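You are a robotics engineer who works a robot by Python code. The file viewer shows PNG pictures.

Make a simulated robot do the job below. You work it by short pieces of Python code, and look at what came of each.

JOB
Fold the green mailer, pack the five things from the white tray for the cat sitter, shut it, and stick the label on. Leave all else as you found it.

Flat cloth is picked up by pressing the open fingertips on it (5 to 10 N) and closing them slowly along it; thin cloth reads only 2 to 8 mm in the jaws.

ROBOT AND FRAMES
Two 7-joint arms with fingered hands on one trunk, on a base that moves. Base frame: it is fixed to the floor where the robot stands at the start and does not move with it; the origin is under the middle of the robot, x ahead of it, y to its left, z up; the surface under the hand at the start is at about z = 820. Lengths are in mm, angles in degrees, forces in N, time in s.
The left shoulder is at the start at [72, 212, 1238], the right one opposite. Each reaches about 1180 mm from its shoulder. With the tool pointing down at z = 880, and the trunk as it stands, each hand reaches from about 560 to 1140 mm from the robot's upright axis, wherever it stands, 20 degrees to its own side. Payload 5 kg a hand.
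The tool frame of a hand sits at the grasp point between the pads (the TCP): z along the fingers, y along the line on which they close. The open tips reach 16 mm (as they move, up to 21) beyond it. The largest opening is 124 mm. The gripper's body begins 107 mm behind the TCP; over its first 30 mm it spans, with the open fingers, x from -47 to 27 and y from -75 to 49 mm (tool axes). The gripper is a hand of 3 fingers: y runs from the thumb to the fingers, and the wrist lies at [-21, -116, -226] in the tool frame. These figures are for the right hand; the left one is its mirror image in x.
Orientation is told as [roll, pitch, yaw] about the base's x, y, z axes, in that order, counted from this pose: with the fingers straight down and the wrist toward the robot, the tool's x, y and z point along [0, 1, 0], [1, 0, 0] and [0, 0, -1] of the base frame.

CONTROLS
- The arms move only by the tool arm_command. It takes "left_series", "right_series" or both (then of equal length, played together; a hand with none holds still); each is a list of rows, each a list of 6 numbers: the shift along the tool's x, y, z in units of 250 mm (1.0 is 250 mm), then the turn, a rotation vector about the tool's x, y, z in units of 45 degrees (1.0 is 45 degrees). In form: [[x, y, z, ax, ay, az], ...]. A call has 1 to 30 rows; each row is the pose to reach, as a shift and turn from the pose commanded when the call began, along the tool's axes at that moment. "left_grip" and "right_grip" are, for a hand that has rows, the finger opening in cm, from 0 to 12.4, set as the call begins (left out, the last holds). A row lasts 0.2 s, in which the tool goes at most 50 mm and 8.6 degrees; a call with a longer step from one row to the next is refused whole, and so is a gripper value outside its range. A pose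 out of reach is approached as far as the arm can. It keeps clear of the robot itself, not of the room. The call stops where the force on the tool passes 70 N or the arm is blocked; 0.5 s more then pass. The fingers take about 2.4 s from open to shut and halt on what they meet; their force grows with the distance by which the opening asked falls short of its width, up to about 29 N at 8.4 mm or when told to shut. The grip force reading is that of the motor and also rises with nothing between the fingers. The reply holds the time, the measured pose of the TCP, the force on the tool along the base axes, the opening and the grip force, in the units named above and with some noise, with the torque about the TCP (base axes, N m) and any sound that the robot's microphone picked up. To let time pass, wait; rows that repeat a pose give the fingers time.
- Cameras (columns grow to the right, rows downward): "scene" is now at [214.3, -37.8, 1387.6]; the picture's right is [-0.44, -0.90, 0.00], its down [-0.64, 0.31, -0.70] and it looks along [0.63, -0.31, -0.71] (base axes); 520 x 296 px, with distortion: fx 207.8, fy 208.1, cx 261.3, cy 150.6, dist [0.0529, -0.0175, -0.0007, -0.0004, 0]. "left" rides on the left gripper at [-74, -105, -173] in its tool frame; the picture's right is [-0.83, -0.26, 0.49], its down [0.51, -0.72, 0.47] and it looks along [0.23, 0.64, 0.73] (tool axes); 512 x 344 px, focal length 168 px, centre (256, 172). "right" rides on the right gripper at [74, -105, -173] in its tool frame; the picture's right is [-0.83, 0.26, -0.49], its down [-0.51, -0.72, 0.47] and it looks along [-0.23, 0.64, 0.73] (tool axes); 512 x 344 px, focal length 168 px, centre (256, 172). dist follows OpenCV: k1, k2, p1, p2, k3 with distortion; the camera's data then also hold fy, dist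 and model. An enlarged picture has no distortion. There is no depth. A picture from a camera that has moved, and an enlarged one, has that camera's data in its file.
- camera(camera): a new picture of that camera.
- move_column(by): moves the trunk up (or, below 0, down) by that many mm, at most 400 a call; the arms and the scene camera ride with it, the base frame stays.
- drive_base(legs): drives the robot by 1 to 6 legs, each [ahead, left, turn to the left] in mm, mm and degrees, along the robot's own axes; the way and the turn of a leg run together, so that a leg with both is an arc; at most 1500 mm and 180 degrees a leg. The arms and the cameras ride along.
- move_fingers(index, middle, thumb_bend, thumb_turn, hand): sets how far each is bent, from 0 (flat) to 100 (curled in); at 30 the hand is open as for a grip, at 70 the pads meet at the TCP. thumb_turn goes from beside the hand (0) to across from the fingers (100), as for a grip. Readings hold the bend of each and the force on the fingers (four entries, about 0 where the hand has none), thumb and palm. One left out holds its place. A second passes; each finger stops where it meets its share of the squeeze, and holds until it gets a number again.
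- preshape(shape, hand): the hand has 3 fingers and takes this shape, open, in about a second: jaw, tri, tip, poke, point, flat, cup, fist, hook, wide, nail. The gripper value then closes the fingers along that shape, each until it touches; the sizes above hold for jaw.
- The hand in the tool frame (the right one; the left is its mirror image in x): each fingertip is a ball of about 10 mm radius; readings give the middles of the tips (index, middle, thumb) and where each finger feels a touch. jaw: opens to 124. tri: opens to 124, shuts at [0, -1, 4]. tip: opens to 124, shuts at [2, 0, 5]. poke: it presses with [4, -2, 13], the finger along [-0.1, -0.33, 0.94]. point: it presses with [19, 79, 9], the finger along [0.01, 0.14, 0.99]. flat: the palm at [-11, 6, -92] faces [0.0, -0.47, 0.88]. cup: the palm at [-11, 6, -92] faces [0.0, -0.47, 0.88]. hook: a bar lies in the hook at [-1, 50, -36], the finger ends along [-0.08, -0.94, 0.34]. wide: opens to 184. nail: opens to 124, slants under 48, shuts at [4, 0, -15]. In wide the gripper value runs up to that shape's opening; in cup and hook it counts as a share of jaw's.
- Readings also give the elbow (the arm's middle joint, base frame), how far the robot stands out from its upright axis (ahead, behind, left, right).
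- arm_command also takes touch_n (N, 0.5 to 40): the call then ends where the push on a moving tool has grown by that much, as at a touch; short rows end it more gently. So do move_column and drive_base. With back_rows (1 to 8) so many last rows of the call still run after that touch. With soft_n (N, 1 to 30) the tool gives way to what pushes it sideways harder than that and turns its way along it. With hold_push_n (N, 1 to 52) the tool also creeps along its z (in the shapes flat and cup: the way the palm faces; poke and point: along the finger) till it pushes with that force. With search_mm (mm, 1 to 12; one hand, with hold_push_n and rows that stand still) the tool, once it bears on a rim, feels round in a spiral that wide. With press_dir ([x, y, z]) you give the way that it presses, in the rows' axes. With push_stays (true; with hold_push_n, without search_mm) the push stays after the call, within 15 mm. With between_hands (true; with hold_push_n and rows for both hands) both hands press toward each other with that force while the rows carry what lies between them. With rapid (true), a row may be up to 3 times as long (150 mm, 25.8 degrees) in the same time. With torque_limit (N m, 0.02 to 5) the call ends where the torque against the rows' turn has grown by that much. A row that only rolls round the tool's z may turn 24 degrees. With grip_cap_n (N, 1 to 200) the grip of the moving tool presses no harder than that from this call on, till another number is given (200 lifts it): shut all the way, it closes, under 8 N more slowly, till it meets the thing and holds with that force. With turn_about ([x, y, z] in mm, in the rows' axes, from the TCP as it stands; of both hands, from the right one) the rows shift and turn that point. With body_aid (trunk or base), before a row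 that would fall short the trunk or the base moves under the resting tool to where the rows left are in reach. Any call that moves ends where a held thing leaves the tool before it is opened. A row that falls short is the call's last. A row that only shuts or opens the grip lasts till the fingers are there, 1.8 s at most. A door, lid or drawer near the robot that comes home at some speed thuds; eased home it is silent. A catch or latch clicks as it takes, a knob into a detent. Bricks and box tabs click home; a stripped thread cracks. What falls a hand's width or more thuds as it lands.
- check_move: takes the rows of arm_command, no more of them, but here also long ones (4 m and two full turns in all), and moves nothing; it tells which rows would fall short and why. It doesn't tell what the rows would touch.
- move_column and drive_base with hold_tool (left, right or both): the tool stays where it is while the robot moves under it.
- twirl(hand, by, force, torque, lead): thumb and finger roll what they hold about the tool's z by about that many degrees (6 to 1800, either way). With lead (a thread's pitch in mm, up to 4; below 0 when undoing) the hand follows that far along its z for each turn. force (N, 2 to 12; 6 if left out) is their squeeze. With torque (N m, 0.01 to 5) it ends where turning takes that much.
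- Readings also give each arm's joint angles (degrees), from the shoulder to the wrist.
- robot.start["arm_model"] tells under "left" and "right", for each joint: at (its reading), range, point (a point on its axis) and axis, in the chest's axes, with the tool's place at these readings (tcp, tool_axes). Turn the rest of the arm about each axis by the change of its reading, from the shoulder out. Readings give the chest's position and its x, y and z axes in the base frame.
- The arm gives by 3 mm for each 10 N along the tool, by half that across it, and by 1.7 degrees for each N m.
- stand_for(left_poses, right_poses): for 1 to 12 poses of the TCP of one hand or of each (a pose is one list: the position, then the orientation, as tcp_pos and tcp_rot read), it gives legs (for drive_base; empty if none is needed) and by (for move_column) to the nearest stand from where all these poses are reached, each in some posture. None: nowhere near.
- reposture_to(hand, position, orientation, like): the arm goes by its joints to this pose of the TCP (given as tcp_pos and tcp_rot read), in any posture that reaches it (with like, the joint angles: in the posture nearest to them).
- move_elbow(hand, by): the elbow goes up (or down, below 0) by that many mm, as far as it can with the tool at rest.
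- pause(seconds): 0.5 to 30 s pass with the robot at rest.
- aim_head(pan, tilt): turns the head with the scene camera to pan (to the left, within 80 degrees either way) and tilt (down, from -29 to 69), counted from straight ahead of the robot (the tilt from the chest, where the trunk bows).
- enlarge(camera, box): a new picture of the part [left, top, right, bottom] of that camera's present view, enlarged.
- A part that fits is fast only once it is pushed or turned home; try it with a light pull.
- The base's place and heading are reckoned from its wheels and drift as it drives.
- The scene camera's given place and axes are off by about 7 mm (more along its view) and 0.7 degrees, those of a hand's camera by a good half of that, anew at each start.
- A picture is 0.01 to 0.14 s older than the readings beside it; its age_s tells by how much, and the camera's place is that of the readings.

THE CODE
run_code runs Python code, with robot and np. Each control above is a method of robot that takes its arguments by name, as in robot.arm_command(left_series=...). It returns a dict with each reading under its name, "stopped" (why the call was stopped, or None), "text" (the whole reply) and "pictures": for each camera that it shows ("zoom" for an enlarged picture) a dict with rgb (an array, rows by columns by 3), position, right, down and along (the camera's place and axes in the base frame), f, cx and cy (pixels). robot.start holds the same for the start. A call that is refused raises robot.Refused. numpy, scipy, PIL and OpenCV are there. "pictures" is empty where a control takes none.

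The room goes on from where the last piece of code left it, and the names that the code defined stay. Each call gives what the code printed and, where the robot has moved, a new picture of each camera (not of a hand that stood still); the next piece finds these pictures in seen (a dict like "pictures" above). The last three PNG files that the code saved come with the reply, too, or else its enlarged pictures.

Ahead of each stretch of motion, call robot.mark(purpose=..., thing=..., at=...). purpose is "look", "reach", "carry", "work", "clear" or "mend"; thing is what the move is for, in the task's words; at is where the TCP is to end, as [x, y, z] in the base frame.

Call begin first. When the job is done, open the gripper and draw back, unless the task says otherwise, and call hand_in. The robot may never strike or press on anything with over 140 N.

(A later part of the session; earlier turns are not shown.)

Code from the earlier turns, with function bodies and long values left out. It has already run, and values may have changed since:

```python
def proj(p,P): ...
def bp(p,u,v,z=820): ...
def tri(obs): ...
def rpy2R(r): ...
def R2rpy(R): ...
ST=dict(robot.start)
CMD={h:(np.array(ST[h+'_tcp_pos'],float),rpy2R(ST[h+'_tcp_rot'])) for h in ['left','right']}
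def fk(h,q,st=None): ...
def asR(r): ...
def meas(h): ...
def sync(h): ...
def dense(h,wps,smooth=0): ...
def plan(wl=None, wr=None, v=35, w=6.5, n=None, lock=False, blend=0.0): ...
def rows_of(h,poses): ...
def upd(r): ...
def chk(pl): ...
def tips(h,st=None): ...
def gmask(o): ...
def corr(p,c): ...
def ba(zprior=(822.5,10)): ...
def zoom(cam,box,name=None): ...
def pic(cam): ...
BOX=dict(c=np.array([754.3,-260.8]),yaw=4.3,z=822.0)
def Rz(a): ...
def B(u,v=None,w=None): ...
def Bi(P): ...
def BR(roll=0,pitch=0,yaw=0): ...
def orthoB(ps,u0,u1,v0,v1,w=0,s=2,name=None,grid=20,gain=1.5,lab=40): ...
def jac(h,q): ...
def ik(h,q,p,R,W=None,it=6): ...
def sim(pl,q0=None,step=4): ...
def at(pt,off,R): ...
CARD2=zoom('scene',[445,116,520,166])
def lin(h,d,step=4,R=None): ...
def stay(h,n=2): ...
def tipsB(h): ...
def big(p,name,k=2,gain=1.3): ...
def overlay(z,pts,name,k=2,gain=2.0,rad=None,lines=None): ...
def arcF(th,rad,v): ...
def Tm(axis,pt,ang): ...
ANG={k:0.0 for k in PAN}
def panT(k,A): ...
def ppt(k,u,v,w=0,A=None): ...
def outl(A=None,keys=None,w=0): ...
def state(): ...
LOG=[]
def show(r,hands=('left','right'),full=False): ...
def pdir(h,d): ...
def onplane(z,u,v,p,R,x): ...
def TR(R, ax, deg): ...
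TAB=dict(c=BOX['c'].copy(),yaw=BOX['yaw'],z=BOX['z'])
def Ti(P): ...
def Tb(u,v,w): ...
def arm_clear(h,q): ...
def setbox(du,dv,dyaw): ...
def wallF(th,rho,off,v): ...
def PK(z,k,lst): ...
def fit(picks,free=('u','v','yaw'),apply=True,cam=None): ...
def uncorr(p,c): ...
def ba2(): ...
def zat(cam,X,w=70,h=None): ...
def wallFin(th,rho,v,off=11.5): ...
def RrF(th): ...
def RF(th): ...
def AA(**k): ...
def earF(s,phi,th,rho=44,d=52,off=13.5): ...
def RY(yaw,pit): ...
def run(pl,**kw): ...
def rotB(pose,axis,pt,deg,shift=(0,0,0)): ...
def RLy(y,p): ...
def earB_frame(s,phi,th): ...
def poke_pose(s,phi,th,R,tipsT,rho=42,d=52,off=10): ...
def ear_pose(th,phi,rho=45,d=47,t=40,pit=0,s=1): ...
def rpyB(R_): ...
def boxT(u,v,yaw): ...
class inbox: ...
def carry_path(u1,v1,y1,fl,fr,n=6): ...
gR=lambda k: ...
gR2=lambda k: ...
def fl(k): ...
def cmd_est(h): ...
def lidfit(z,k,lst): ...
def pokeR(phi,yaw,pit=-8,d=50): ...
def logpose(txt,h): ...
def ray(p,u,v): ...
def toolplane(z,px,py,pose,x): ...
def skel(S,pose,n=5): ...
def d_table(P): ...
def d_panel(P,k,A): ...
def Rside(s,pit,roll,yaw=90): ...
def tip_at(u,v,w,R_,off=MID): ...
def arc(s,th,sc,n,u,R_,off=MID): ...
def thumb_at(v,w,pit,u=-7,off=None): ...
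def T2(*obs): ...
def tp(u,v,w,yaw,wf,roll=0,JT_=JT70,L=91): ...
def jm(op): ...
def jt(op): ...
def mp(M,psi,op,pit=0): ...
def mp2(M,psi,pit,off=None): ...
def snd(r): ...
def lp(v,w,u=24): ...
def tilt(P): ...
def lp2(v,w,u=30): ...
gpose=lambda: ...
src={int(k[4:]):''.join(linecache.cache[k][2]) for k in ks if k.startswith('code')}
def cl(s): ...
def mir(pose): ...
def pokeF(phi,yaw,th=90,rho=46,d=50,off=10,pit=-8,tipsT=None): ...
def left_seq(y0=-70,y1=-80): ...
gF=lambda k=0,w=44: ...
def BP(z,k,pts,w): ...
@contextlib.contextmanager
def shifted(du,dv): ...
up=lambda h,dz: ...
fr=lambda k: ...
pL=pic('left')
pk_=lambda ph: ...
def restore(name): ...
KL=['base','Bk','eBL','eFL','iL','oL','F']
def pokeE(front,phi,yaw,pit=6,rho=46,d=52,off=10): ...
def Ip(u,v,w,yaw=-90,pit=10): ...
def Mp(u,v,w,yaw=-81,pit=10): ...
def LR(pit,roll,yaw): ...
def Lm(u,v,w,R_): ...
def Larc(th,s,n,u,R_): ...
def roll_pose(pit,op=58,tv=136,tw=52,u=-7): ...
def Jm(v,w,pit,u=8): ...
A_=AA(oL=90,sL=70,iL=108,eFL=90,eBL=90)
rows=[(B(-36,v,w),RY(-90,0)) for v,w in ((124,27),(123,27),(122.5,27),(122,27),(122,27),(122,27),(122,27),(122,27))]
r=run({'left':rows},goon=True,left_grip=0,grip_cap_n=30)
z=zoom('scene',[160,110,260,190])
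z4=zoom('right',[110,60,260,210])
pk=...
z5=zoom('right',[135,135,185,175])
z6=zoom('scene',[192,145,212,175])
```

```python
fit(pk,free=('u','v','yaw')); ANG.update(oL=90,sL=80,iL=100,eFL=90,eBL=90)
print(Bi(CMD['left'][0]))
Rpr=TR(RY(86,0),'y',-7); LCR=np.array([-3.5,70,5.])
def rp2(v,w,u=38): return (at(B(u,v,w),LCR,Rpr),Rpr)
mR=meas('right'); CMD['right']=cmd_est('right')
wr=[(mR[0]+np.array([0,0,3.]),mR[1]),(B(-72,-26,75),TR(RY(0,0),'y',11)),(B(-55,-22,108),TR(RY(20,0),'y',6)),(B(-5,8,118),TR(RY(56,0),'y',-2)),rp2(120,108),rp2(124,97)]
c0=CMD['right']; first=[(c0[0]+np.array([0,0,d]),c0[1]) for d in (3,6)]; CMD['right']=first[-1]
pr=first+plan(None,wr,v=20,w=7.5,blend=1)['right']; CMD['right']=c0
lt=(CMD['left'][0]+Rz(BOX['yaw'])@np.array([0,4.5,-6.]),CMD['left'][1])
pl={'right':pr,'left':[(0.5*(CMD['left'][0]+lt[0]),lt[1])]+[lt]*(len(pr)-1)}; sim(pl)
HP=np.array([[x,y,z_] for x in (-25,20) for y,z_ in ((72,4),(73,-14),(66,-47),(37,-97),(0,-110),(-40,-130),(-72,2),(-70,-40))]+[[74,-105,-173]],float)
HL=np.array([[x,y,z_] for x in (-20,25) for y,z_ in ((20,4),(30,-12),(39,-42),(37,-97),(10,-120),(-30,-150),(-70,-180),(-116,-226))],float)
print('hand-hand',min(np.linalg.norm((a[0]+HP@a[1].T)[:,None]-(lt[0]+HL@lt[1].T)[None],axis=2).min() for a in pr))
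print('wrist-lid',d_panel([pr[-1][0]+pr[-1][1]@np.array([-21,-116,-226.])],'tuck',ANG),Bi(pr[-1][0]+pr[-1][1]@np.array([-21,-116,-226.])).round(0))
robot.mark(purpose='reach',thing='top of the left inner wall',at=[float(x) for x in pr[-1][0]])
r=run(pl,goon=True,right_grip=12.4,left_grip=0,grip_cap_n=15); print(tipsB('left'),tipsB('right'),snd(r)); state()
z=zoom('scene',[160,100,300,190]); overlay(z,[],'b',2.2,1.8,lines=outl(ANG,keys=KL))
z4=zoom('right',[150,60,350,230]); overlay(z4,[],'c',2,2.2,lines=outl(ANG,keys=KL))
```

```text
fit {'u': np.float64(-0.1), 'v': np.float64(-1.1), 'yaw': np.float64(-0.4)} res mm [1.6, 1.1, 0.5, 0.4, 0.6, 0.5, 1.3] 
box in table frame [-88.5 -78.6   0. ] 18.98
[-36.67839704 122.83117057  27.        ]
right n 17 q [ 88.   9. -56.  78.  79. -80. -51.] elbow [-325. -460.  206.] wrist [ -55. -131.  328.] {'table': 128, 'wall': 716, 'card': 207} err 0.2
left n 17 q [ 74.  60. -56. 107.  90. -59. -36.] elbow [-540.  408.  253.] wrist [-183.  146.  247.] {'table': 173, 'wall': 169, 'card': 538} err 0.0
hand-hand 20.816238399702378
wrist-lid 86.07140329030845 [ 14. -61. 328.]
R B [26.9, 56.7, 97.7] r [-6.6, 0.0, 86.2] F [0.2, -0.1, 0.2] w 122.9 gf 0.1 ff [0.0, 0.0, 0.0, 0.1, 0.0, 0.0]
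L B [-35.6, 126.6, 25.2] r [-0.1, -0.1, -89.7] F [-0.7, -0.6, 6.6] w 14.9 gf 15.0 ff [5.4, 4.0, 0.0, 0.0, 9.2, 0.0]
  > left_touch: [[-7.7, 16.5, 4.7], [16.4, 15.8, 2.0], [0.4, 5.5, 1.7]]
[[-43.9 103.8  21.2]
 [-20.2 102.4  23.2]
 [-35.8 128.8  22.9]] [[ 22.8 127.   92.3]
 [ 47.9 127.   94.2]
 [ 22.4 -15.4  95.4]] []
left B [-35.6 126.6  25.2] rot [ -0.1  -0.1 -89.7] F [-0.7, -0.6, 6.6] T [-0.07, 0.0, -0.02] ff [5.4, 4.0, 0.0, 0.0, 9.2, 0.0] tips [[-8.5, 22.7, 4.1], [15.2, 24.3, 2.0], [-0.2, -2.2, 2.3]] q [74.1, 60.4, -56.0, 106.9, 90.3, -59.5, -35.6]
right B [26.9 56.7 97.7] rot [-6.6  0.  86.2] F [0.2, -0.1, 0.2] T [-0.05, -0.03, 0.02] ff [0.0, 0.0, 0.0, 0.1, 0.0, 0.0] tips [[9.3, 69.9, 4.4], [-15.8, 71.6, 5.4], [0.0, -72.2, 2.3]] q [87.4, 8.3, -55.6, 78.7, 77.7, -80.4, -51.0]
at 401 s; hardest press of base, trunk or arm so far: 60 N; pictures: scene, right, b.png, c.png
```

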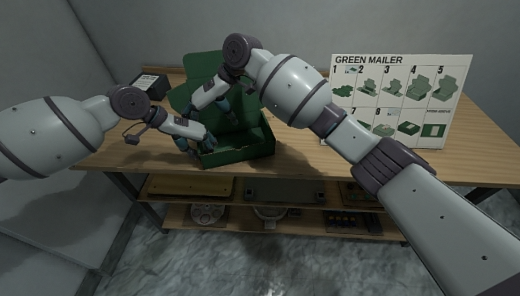

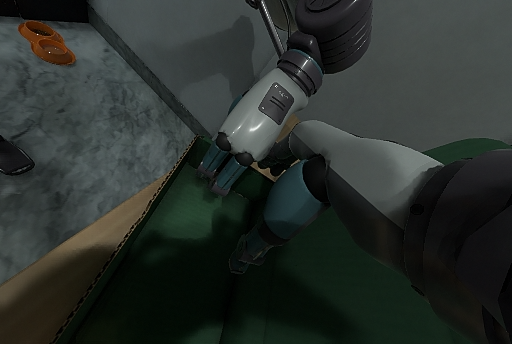

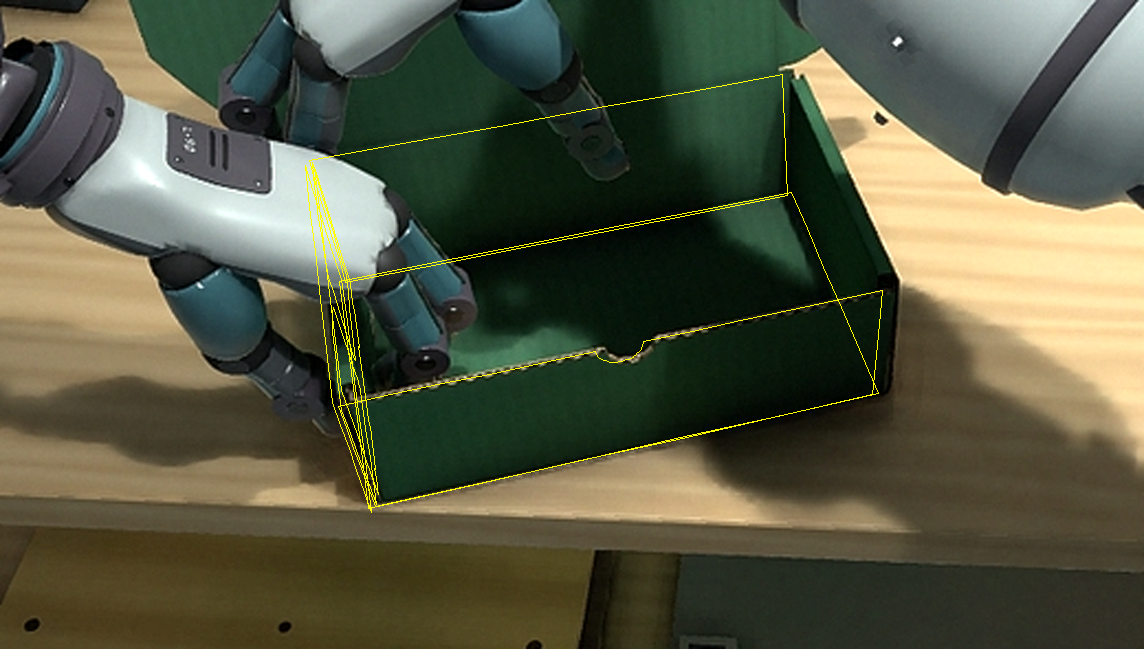

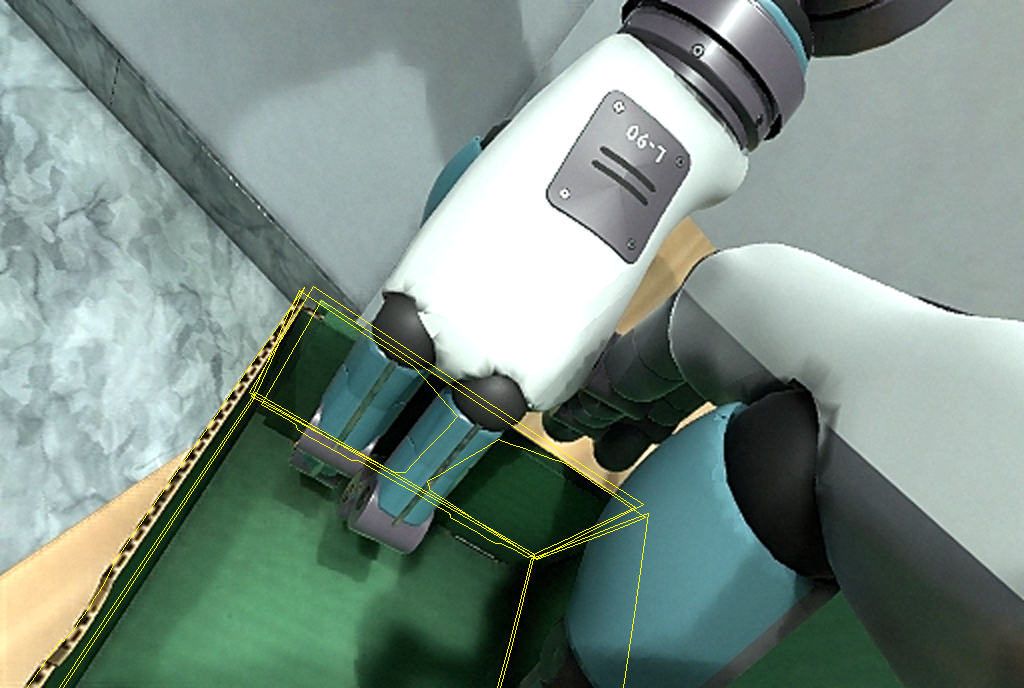

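```python
BOX['c']=B(0,-4.4,0)[:2]
sync('right'); print(tipsB('right'))
Rpr=TR(RY(87,0),'y',-4)
pb={'right':[rp2(v,w) for v,w in [(126,96),(124,93),(123,90),(121,88),(118.5,86),(116.5,83),(115,80),(113.5,77),(112,74),(110.5,71),(109.5,68),(109,65),(108.5,62),(108,59),(107.5,56)]]}
robot.mark(purpose='work',thing='press the top of the left inner wall till its tabs click',at=[float(x) for x in rp2(116,88)[0]])
r=run(pb,touch_n=40); print(tipsB('right'),snd(r),r.get('heard')); state()
z4=zoom('right',[190,130,310,230]); overlay(z4,[],'c',2,2.6,lines=[])
```

```text
[[ 22.8 131.4  92.3]
 [ 47.9 131.4  94.2]
 [ 22.4 -11.   95.4]]
!! off right 22.5 5.8
R B [30.8, 42.5, 82.7] r [-4.9, -5.7, 87.4] F [-5.2, 7.1, 38.9] w 117.8 gf 0.0 ff [12.4, 29.0, 0.1, 0.0, 0.0, 0.1]
  > left_touch: [[-8.5, 16.6, 3.1], [17.0, 16.6, 2.6], [-0.8, 5.9, 1.3]]
  > right_touch: [[9.1, 72.6, 9.2], [-12.9, 79.4, 15.1], -]
  > heard: click, click
[[ 26.  116.9  86.6]
 [ 51.5 118.1  86.8]
 [ 27.8 -29.   73.2]] ['heard: click, click'] click, click
left B [-37.3 132.2  25.5] rot [  0.3  -0.1 -89.6] F [6.8, -1.4, 3.3] T [-0.04, -0.07, 0.01] ff [5.9, 5.4, 0.0, 0.0, 7.0, 0.1] tips [[-7.8, 24.8, 4.1], [15.2, 24.3, 2.0], [0.1, -1.0, 1.4]] q [74.1, 60.3, -56.0, 106.7, 90.1, -59.4, -35.6]
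right B [30.8 42.5 82.7] rot [-4.9 -5.7 87.4] F [-5.2, 7.1, 38.9] T [2.92, 0.84, 0.19] ff [12.4, 29.0, 0.1, 0.0, 0.0, 0.1] tips [[8.4, 74.1, 2.8], [-16.9, 76.4, 5.0], [0.0, -72.2, 2.3]] q [85.8, 9.0, -53.2, 74.5, 83.3, -79.6, -57.4]
at 405 s; hardest press of base, trunk or arm so far: 60 N; pictures: scene, right, c.png
```

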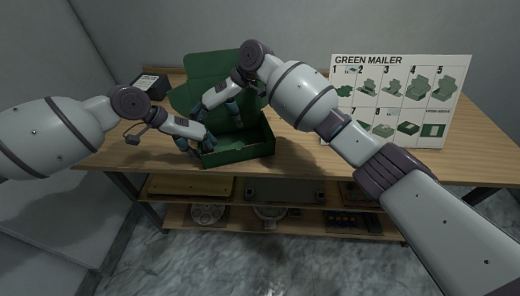

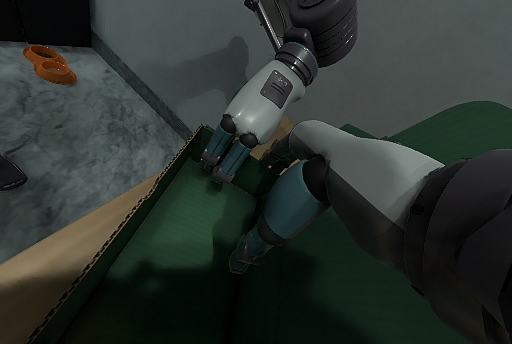

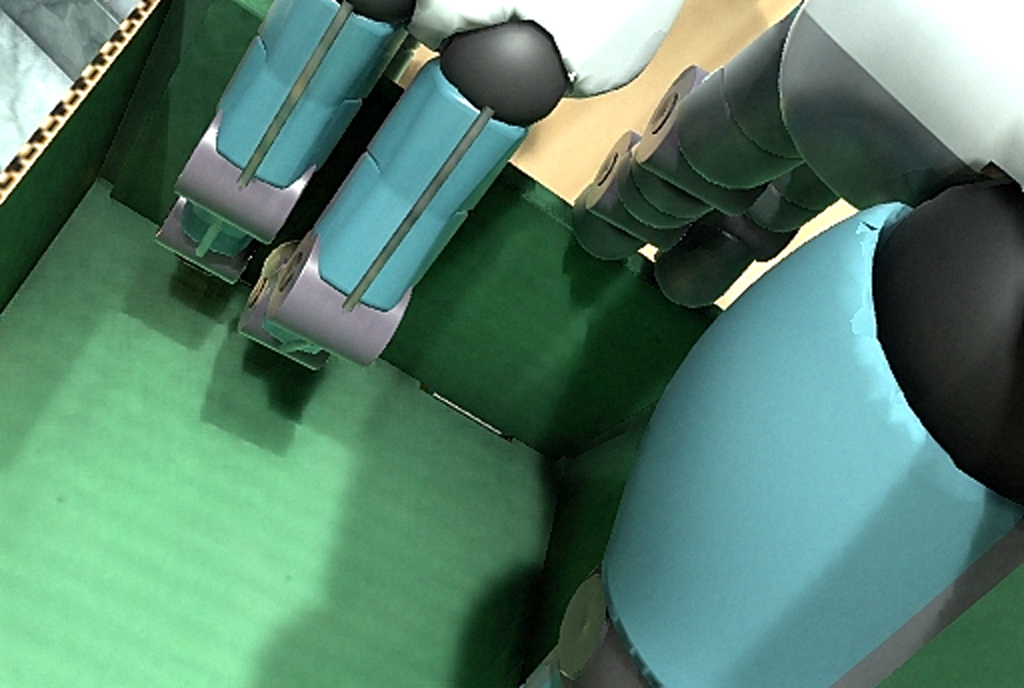

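```python
ANG.update(sL=88,iL=92); PRESS_R=rp2(107.5,56)
big(CARD2,'a',2,1.1)
def RT(yaw,pit=0,roll=0):  # hand attitude in the table frame
    with inbox(boxT(0,0,0)): return TR(RY(yaw,pit),'y',roll)
print(Rz(-TAB['yaw'])@RT(-90,0,15)@np.array([21,-116,-226.]),Rz(-TAB['yaw'])@RT(0,0,-25)@np.array([21,-116,-226.]))
def lid_clear(h,q):
    p,R,pts=fk(h,q); el=pts[3]; wr=pts[5]
    S=[(el+(wr-el)*t,r) for t,r in((0,82),(.2,75),(.4,85),(.55,95),(.7,85),(.85,70),(1,80))]+[(p+R@np.array([(74 if h=='right' else -74),-105,-173.]),25)]
    return min(d_panel([s],k,ANG)-r for s,r in S for k in ('lid','tuck','fL','fR'))
PKS={'purple':((212,-311),0,0),'orange':((327,-279),-90,12),'tuna':((327,-362),-90,5),'red':((248,-472),-90,0),'yellow':((353,-461),0,-25)}
ru,rv=Ti([ST['robot x, y, heading'][0],ST['robot x, y, heading'][1],0])[:2]; print('robot',ru,rv)
for su,sv2 in ((-585,-250),(-585,-330)):
  with shifted(su-ru,sv2-rv):
    print('--- stand',su,sv2)
    with inbox(boxT(200,90,15)):
        q0={'left':ST['left_joint angles']}; CMD['left']=(B(-36,125,28),RY(-90,0))
        for n,((u,v),yaw,roll) in PKS.items():
            R_=RT(yaw,0,roll); pl=plan([(B(-20,0,160),RY(-70,0)),(Tb(u,v,130),R_),(Tb(u,v,15),R_)],None,v=30)
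            print(n,end=' '); q=sim(pl,q0=q0); print('    lid',round(lid_clear('left',q['left'])))
```

```text
[-38.20866184 116.         223.73443669] [-116.          114.54419068  195.95057637]
robot -820.2914395133888 -201.23001241754253
--- stand -585 -250
purple left n 24 q [ 88.  22. -72.  93.  29. -82.  67.] elbow [-110.  101.  205.] wrist [  96. -290.  241.] {'table': 124, 'wall': 204, 'card': 48} err 0.0
    lid 235
orange left n 24 q [ 93.  16. -63.  56.  87. -63. -66.] elbow [-81.  61. 241.] wrist [ 301. -163.  240.] {'table': 147, 'wall': 204, 'card': 219} err 0.0
    lid 28
tuna left n 26 q [ 96.   5. -64.  41.  89. -67. -66.] elbow [-61. -37. 265.] wrist [ 329. -246.  242.] {'table': 158, 'wall': 204, 'card': 152} err 0.0
    lid 90
red left n 29 q [ 95.   1. -67.  50.  87. -66. -51.] elbow [-68. -69. 249.] wrist [ 269. -356.  241.] {'table': 151, 'wall': 204, 'card': 56} err 0.0
    lid 179
yellow left n 30 q [ 90.   4. -66.  58.  40. -51.  62.] elbow [-82. -39. 213.] wrist [ 237. -346.  210.] {'table': 118, 'wall': 204, 'card': 41} err 0.0
    lid 186
--- stand -585 -330
purple left n 24 q [ 86.  30. -70.  98.  31. -79.  64.] elbow [-137.   85.  207.] wrist [  96. -290.  241.] {'table': 126, 'wall': 265, 'card': 48} err 0.0
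    lid 245
orange left n 24 q [ 92.  23. -61.  59.  89. -66. -70.] elbow [-97.  31. 238.] wrist [ 301. -163.  240.] {'table': 146, 'wall': 265, 'card': 219} err 0.0
    lid 28
tuna left n 26 q [ 95.  12. -63.  47.  91. -69. -67.] elbow [-70. -53. 255.] wrist [ 329. -246.  242.] {'table': 154, 'wall': 266, 'card': 147} err 0.0
    lid 95
red left n 29 q [ 93.  10. -66.  58.  88. -68. -52.] elbow [-74. -76. 237.] wrist [ 269. -356.  241.] {'table': 146, 'wall': 266, 'card': 54} err 0.0
    lid 182
yellow left n 30 q [ 89.  13. -65.  65.  43. -52.  59.] elbow [-91. -49. 206.] wrist [ 237. -346.  210.] {'table': 115, 'wall': 265, 'card': 41} err 0.0
    lid 191
at 405 s; hardest press of base, trunk or arm so far: 60 N; pictures: a.png
```

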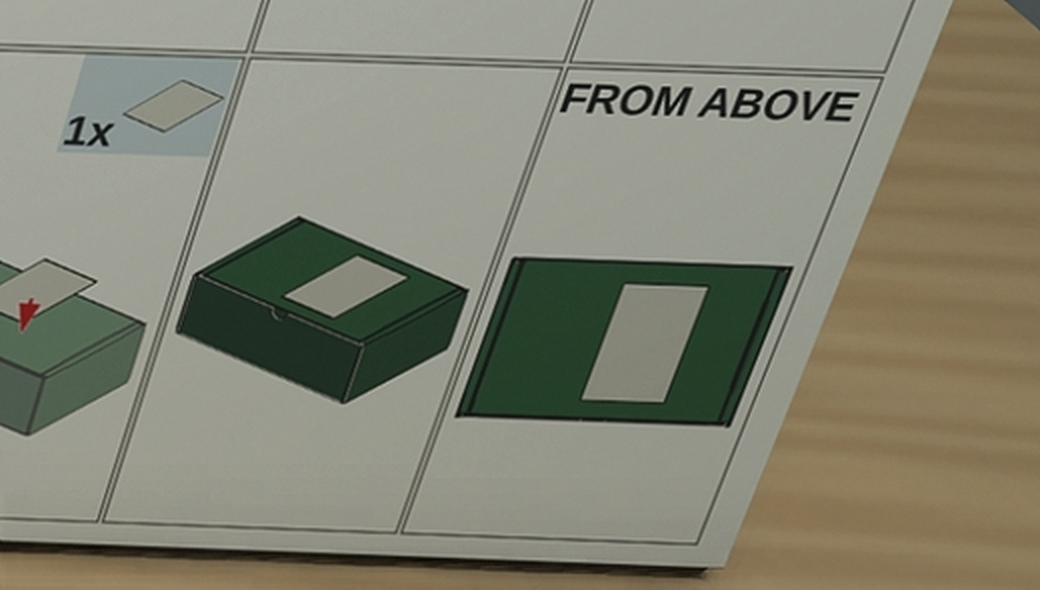

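```python
print('feet',[Ti(bp(pL,x/2-.5,y/2-.5,25)).round(0) for x,y in ((895,402),(928,495))])
CMD['right']=PRESS_R
mL=meas('left'); relL=(Bi(mL[0])+[0,0,1.0],Rz(-BOX['yaw'])@mL[1]); print(Bi(CMD['left'][0]),relL[0])
fl=lambda k:(B(relL[0]),Rz(BOX['yaw'])@relL[1])
BN=(-35,130,15)
L_,_=carry_path(*BN,fl,None,n=8)
r4=[rp2(v,w) for v,w in ((110,68),(116,85),(120,102),(118,122))]; l4=[CMD['left'],CMD['left'],fl(0),fl(0)]
c0=dict(CMD); CMD['right']=r4[-1]; CMD['left']=l4[-1]
PARK=(Tb(-300,-480,235),RT(25,-8))
p2=plan(L_,[(Tb(-110,-130,165),RT(85,-3,-2)),(Tb(-215,-330,215),RT(52,-6)),PARK],v=32,w=6,blend=2); CMD.update(c0)
pl={'left':l4+p2['left'],'right':r4+p2['right']}; q_=sim(pl); print(len(pl['left']))
with shifted(235,-45):
    sim({'right':[(PARK[0]+Tb(235,-45,0)-Tb(0,0,0),PARK[1])]},q0=q_)
robot.mark(purpose='carry',thing='mailer, toward its packing place left of the tray',at=[float(x) for x in L_[-1][0]])
r=run(pl,goon=True,left_grip=0,grip_cap_n=28); BOX.update(boxT(*BN)); state(); print(snd(r))
ps=pic('scene'); overlay(ps,[],'a',2.4,1.3,lines=outl(ANG))
ZT1=zoom('scene',[250,66,340,117]); big(ZT1,'b',2.4,1.1)
```

```text
feet [array([-701., -308., -797.]), array([-697., -102., -797.])]
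[-36.67839704 131.73117057  21.        ] [-37.32539591 132.17614987  26.5       ]
left n 21 q [ 75.  64. -51.  81. 107. -72. -69.] elbow [-555.  424.  277.] wrist [-117.  365.  252.] {'table': 173, 'wall': 152, 'card': 540} err 0.3
right n 21 q [ 45.  86. -12. 143.  69. -58.  34.] elbow [-714. -892.  389.] wrist [-423. -561.  442.] {'table': 155, 'wall': 720, 'card': 187} err 0.3
21
right n 1 q [ 45.  86. -12. 143.  69. -58.  34.] elbow [-479. -937.  389.] wrist [-188. -606.  442.] {'table': 341, 'wall': 1191, 'card': 299} err 0.0
L B [90.8, 320.5, 25.9] r [0.2, -0.1, -93.9] F [0.0, -1.0, -0.6] w 12.4 gf 27.8 ff [11.5, 8.4, 0.1, 0.0, 19.7, 0.0]
R B [-328.7, -309.9, 235.0] r [-0.0, -7.6, 6.2] F [-0.1, -1.0, -0.2] w 118.1 gf 0.1 ff [0.1, 0.0, 0.1, 0.0, 0.0, 0.1]
  > left_touch: [[-8.8, 16.5, 3.8], [14.3, 14.7, 1.8], [-1.5, 7.0, 1.9]]
left B [-37.  133.9  25.9] rot [  0.2  -0.1 -89.9] F [0.0, -1.0, -0.6] T [0.02, 0.03, 0.01] ff [11.5, 8.4, 0.1, 0.0, 19.7, 0.0] tips [[-9.4, 22.6, 4.4], [15.2, 21.8, 2.1], [-1.1, -2.7, 1.5]] q [75.3, 64.1, -50.5, 81.6, 107.2, -72.4, -68.6]
right B [-411.8 -524.   235. ] rot [-0.  -7.6 10.2] F [-0.1, -1.0, -0.2] T [-0.02, 0.02, -0.02] ff [0.1, 0.0, 0.1, 0.0, 0.0, 0.1] tips [[9.0, 69.8, 4.1], [-15.5, 70.3, 4.9], [-0.3, -72.8, 2.3]] q [43.1, 86.8, -9.8, 142.7, 70.0, -57.2, 33.5]
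[]
at 411 s; hardest press of base, trunk or arm so far: 60 N; pictures: scene, right, left, a.png, b.png
```

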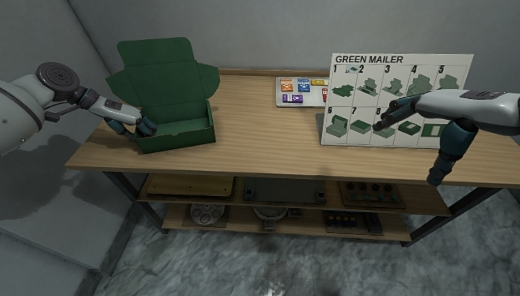

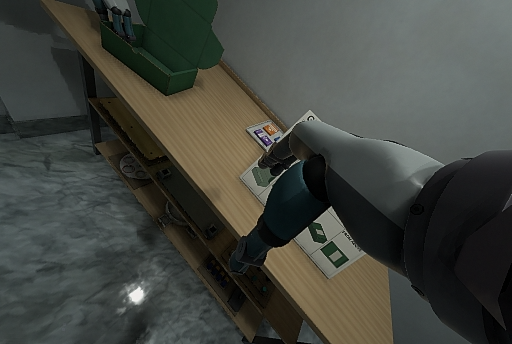

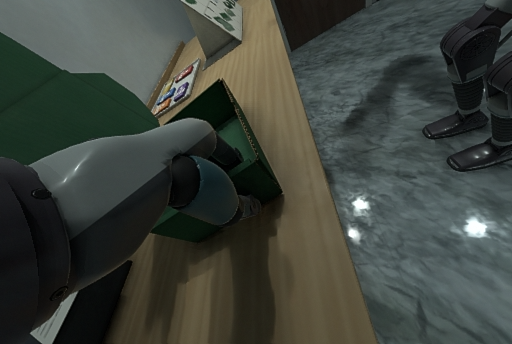

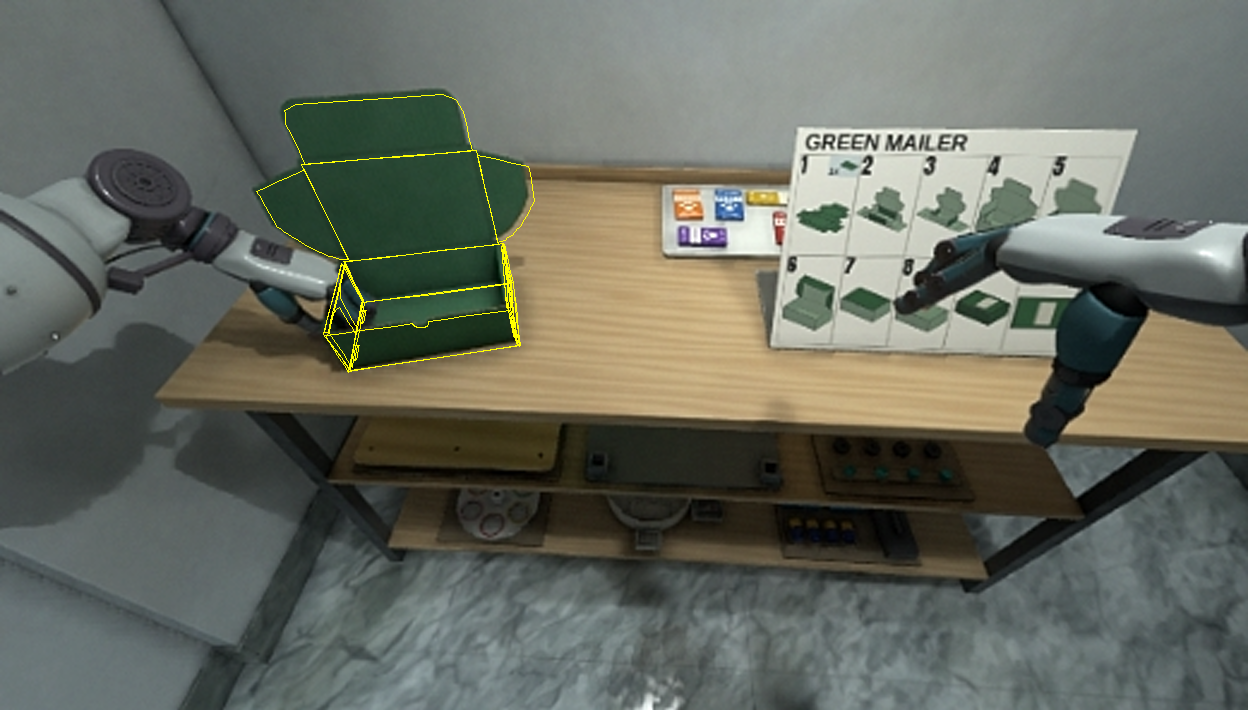

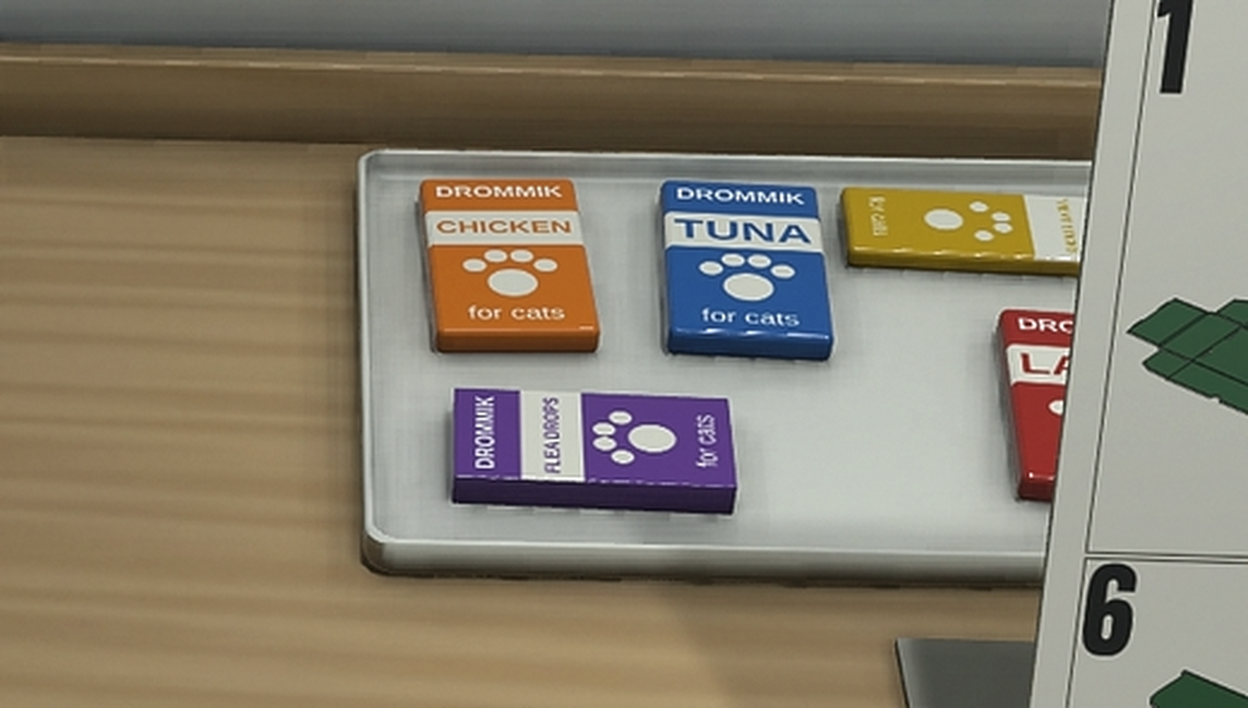

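```python
d=Tb(235,-45,0)-Tb(0,0,0)
robot.mark(purpose='carry',thing='mailer, to its packing place left of the tray',at=[float(x) for x in CMD['left'][0]+d])
p0=meas('left')[0]
r=upd(robot.drive_base(legs=[[235,-45,0]])); show(r); sync('left'); sync('right')
BOX['c']=BOX['c']+(meas('left')[0]-p0)[:2]; print(Ti(B(0,0,0)),ST['robot x, y, heading'],ST['chest position'])
ps=pic('scene'); overlay(ps,[],'a',2.4,1.3,lines=outl(ANG))
ZT2=zoom('scene',[255,85,355,160]); big(ZT2,'b',2.4,1.1)
z=zoom('scene',[90,40,250,200]); overlay(z,[],'c',2.4,1.5,lines=outl(ANG))
```

```text
L B [169.6, 26.6, 27.5] r [0.2, -0.1, -90.0] F [0.7, 0.0, 0.5] w 12.4 gf 28.3 ff [11.9, 8.2, 0.0, 0.0, 19.7, 0.0]
R B [-206.5, -628.9, 235.3] r [0.0, -7.5, 10.1] F [0.1, -0.2, 0.6] w 118.1 gf 0.1 ff [0.0, 0.0, 0.0, 0.0, 0.0, 0.0]
  > left_touch: [[-9.2, 16.6, 4.8], [14.0, 14.7, 2.2], [-0.9, 6.3, 1.7]]
[192.30688358  79.80855971   0.        ] [185.2, -550.5, 4.0] [241.5, -548.2, 1247.4]
at 414 s; hardest press of base, trunk or arm so far: 60 N; pictures: scene, right, left, a.png, b.png, c.png
```

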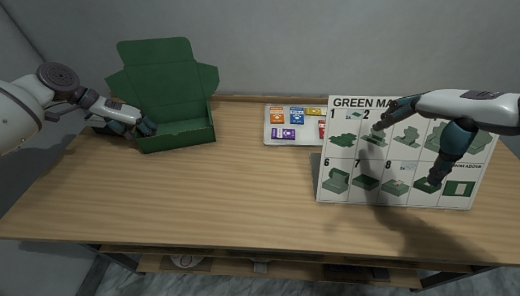

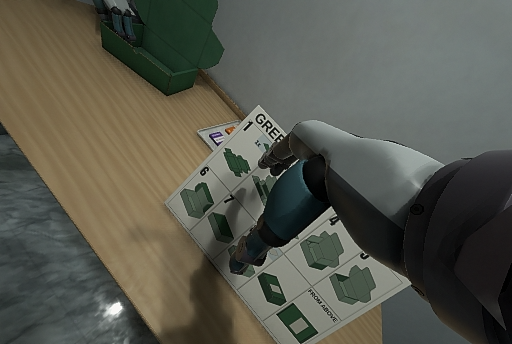

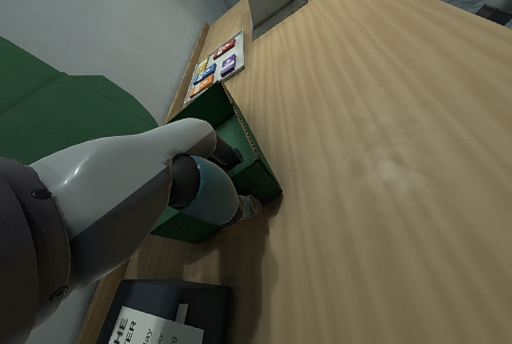

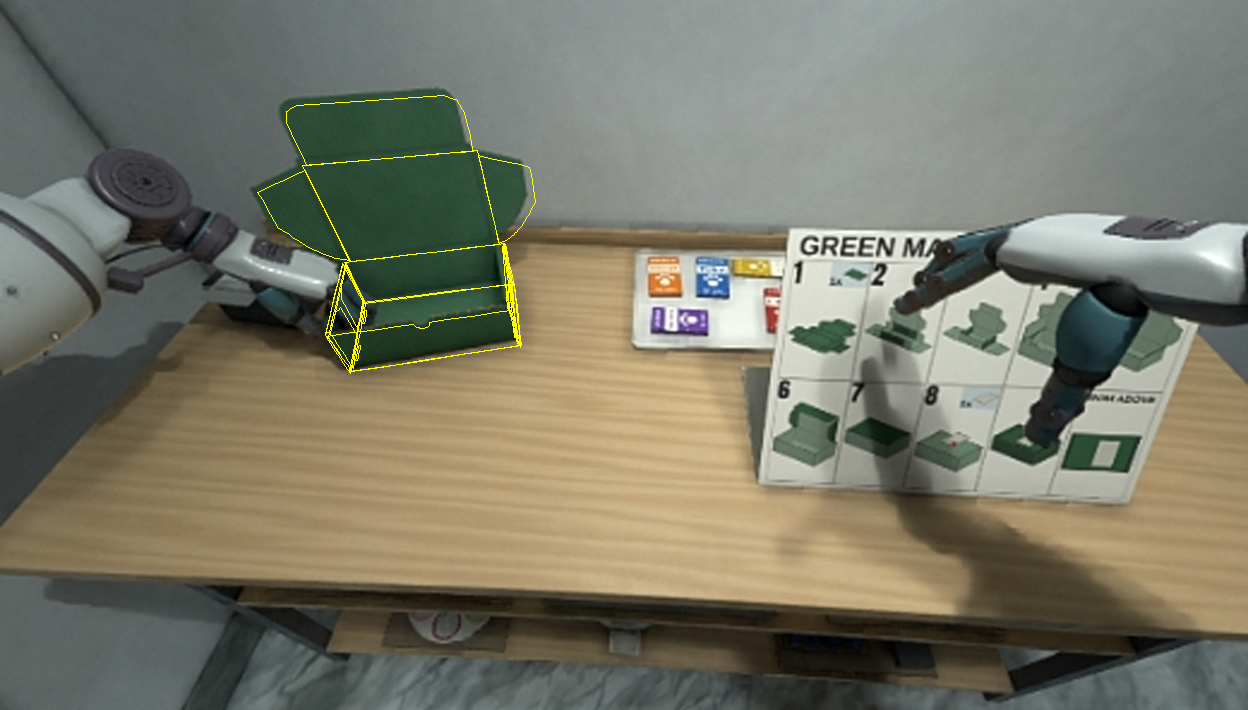

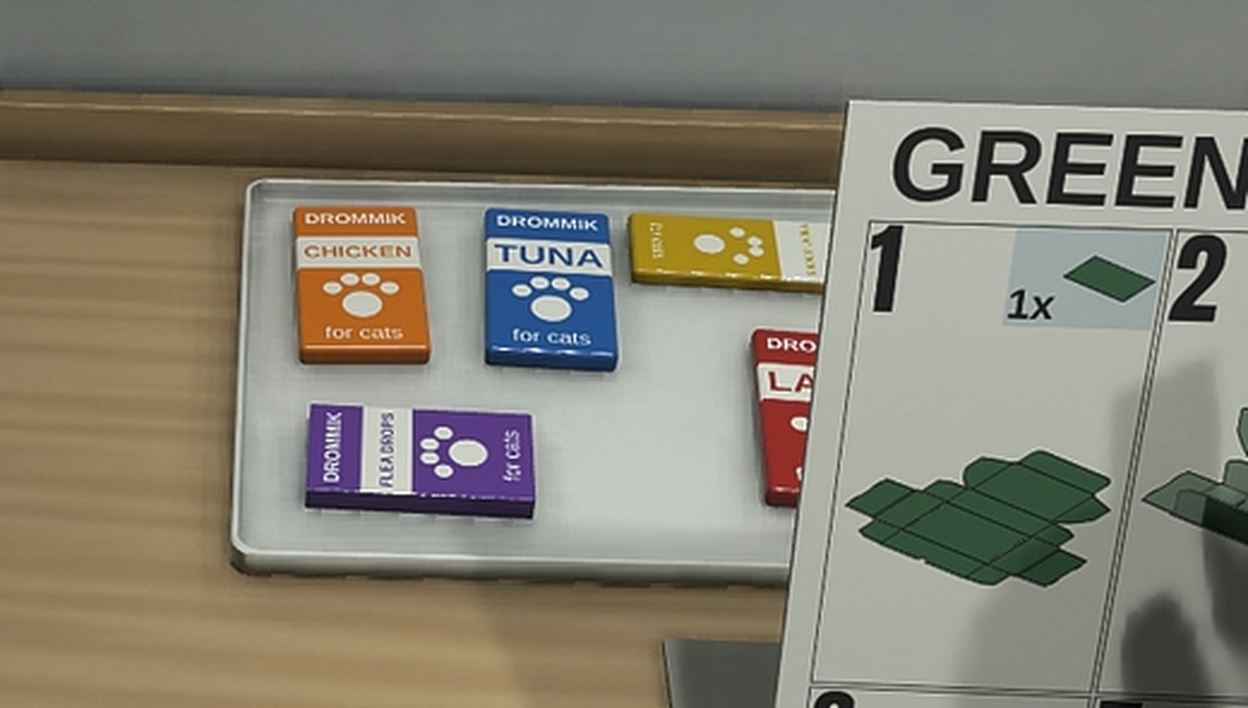

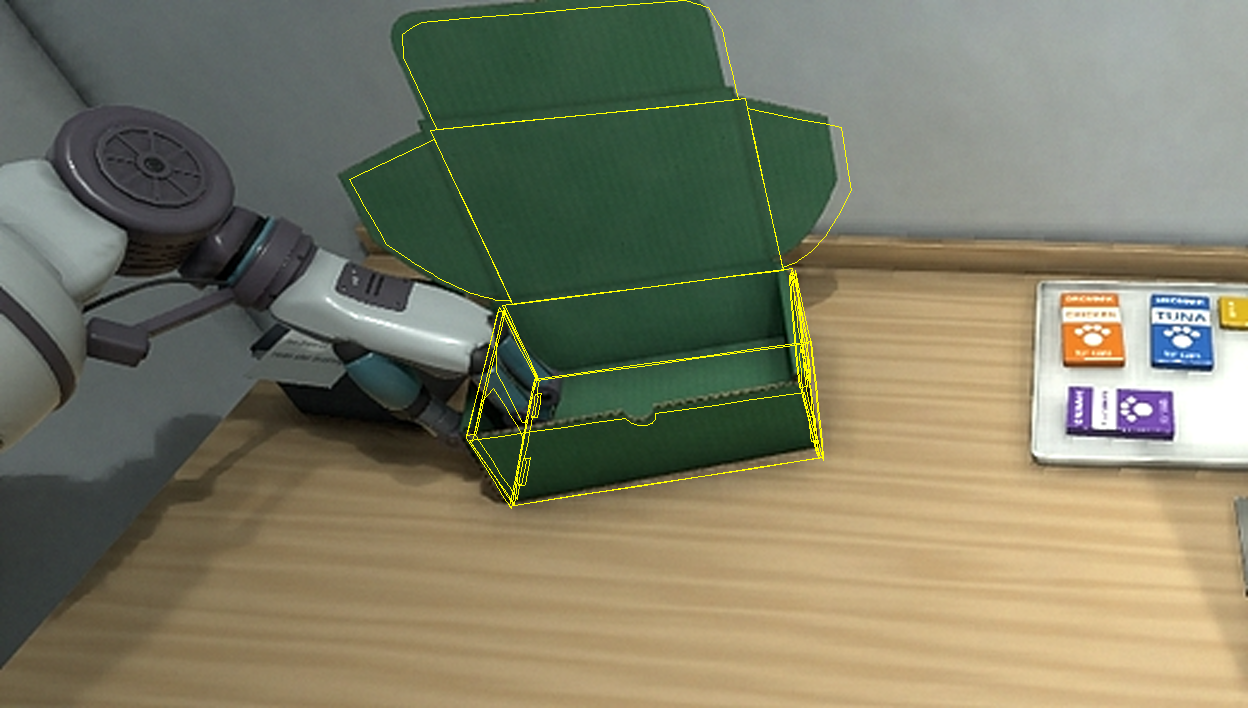

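```python
pk=PK(z,2.4,[(338,174,'fL',276,182),(419,121,'lid',306,113),(733,87,'lid',306,-113),(827,116,'fR',276,-182),(622,411,'F',-155.5,10.8),(657,404,'F',-155.5,-10.8),(517,503,'base',-79,124),(820,447,'base',-79,-125),(785,269,'Bk',155.5,-121)])
fit(pk,free=('u','v','yaw','F','Bk','lid'))
ZL=zoom('left',[178,24,258,112]); big(ZL,'a',2.6,1.5)
ZT2=zoom('scene',[259,98,334,152]); big(ZT2,'b',2.6,1.1); print(ZT2['rgb'].shape,ZL['rgb'].shape)
ZD=zoom('left',[90,262,250,344]); big(ZD,'c',2,2.0)
```

```text
fit {'u': np.float64(10.3), 'v': np.float64(5.5), 'yaw': np.float64(2.4), 'F': np.float64(85.8), 'Bk': np.float64(92.1), 'lid': np.float64(-13.9)} res mm [3.0, 3.2, 0.6, 0.2, 1.5, 2.8, 7.7, 1.1, 3.1] 
box in table frame [200.8  87.8   0. ] 17.36
(295, 520, 3) (344, 512, 3)
at 414 s; hardest press of base, trunk or arm so far: 60 N; pictures: a.png, b.png, c.png
```

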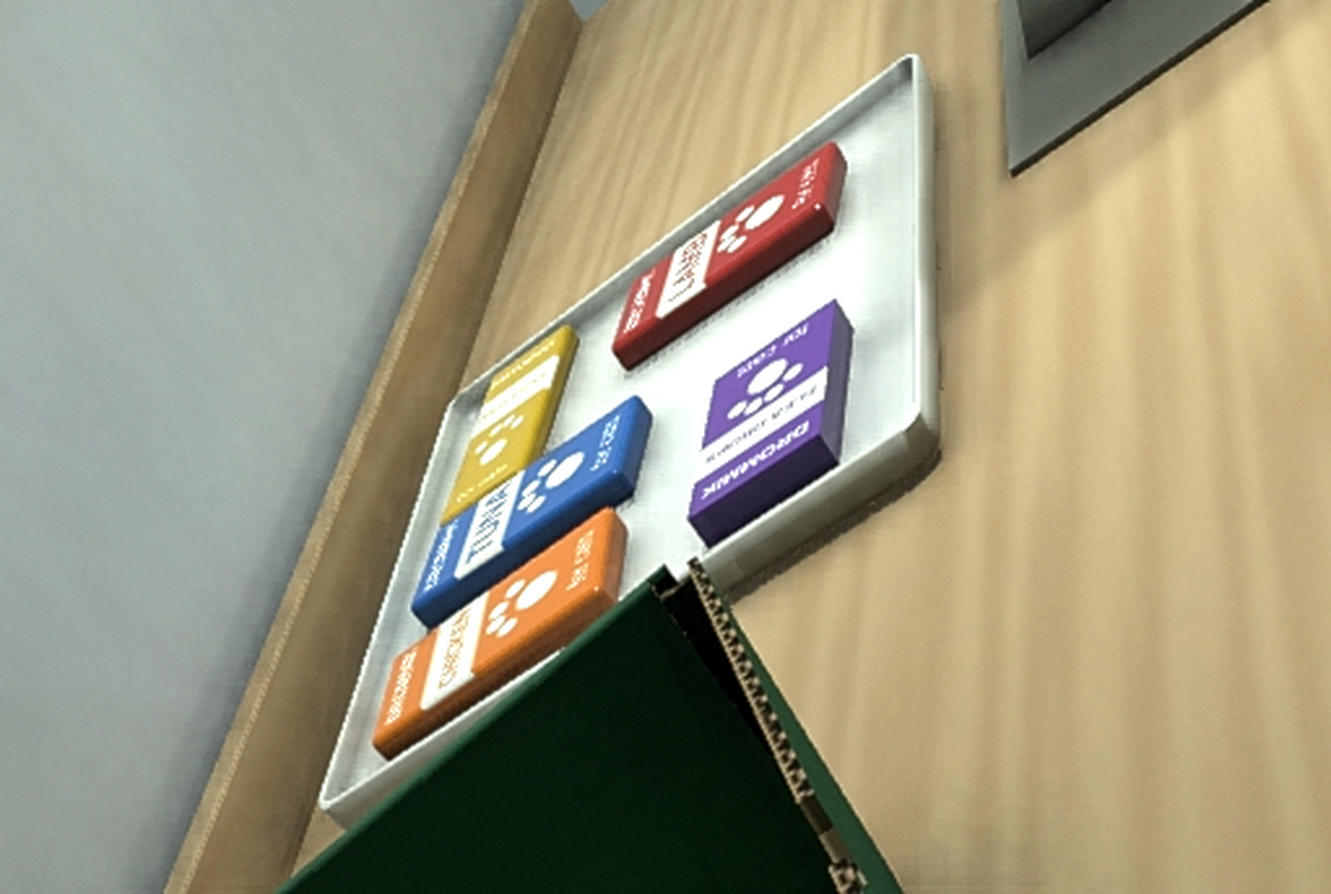

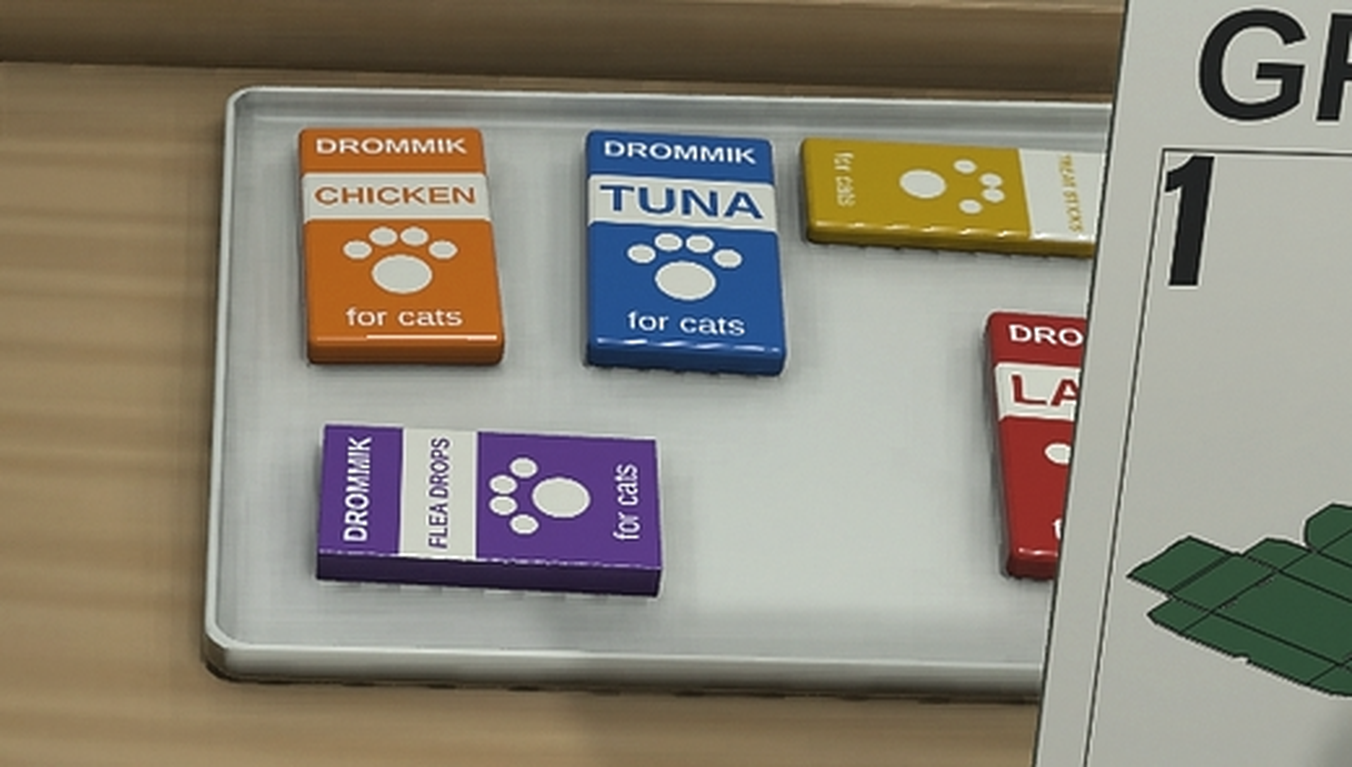

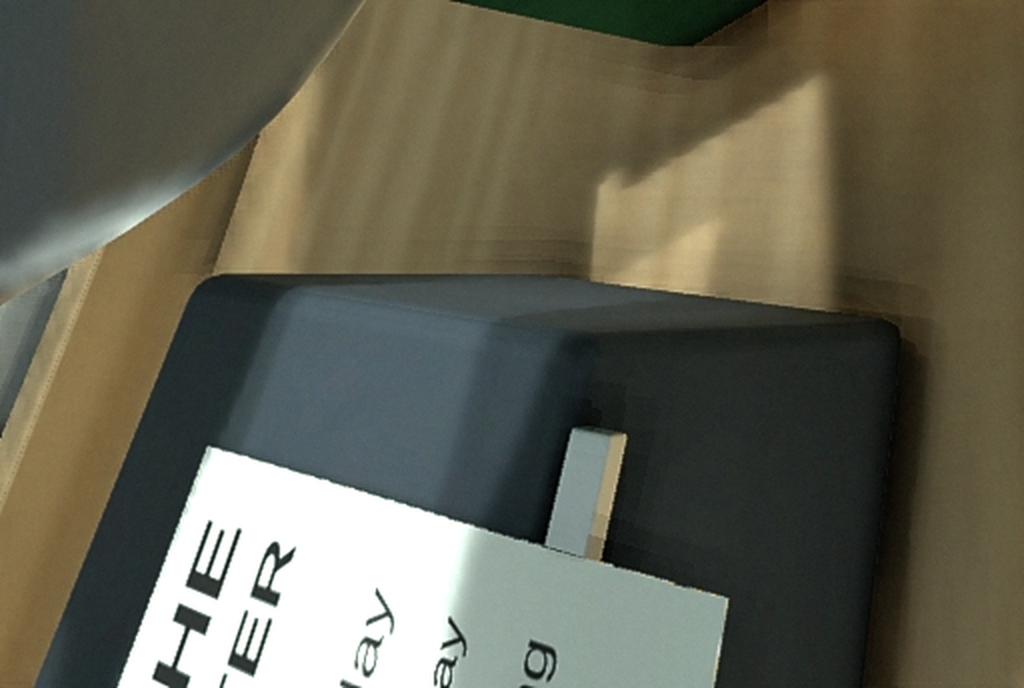

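```python
def T2t(*obs):
    X,e=tri([(z_,(a-k/2)/k,(b-k/2)/k) for z_,k,a,b in obs]); return Ti(X).round(1).tolist(),np.round(e,1).tolist()
for n,s_,l_ in [('pBL',(325,425),(689,517)),('pBR',(657,439),(715,376)),('pFR',(661,568),(836,301)),('pFL',(318,550),(821,433)),('pFLb',(317,577),(838,464)),('pFRb',(657,595),(853,328)),
                ('ppaw',(561,497),(767,375)),('opaw',(402,273),(537,588)),('tpaw',(686,280),(565,469)),('ypaw',(923,184),(489,451)),('rpaw',(1063,453),(766,211)),
                ('oFRb',(502,363),(627,529)),('tFRb',(783,373),(653,416)),('rFLb',(1008,575),(833,230)),('rimFL',(215,640),(920,418)),('rimBL',(235,93),(325,803))]:
    print(n,T2t((ZT2,2.6,*s_),(ZL,2.6,*l_)))
```

```text
pBL ([231.0, -262.8, 12.5], [0.6, 0.6])
pBR ([228.7, -353.4, 13.0], [0.7, 0.7])
pFR ([180.6, -351.7, 11.2], [0.7, 0.7])
pFL ([182.0, -261.6, 12.3], [0.8, 0.8])
pFLb ([182.4, -261.7, 2.4], [0.4, 0.4])
pFRb ([180.2, -351.7, 1.9], [0.5, 0.5])
ppaw ([205.4, -326.4, 12.6], [0.5, 0.5])
opaw ([296.3, -284.2, 12.9], [0.7, 0.7])
tpaw ([297.4, -366.0, 12.5], [0.7, 0.7])
ypaw ([349.2, -440.4, 10.4], [0.0, 0.0])
rpaw ([215.4, -459.6, 18.8], [4.9, 4.9])
oFRb ([270.4, -313.1, 2.8], [0.5, 0.5])
tFRb ([269.1, -392.7, 2.6], [1.0, 1.0])
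rFLb ([191.5, -445.4, 2.3], [0.5, 0.5])
rimFL ([148.8, -235.6, 10.8], [1.3, 1.3])
rimBL ([381.7, -233.2, 12.0], [0.8, 0.8])
at 414 s; hardest press of base, trunk or arm so far: 60 N; pictures: none, as the robot has not moved
```

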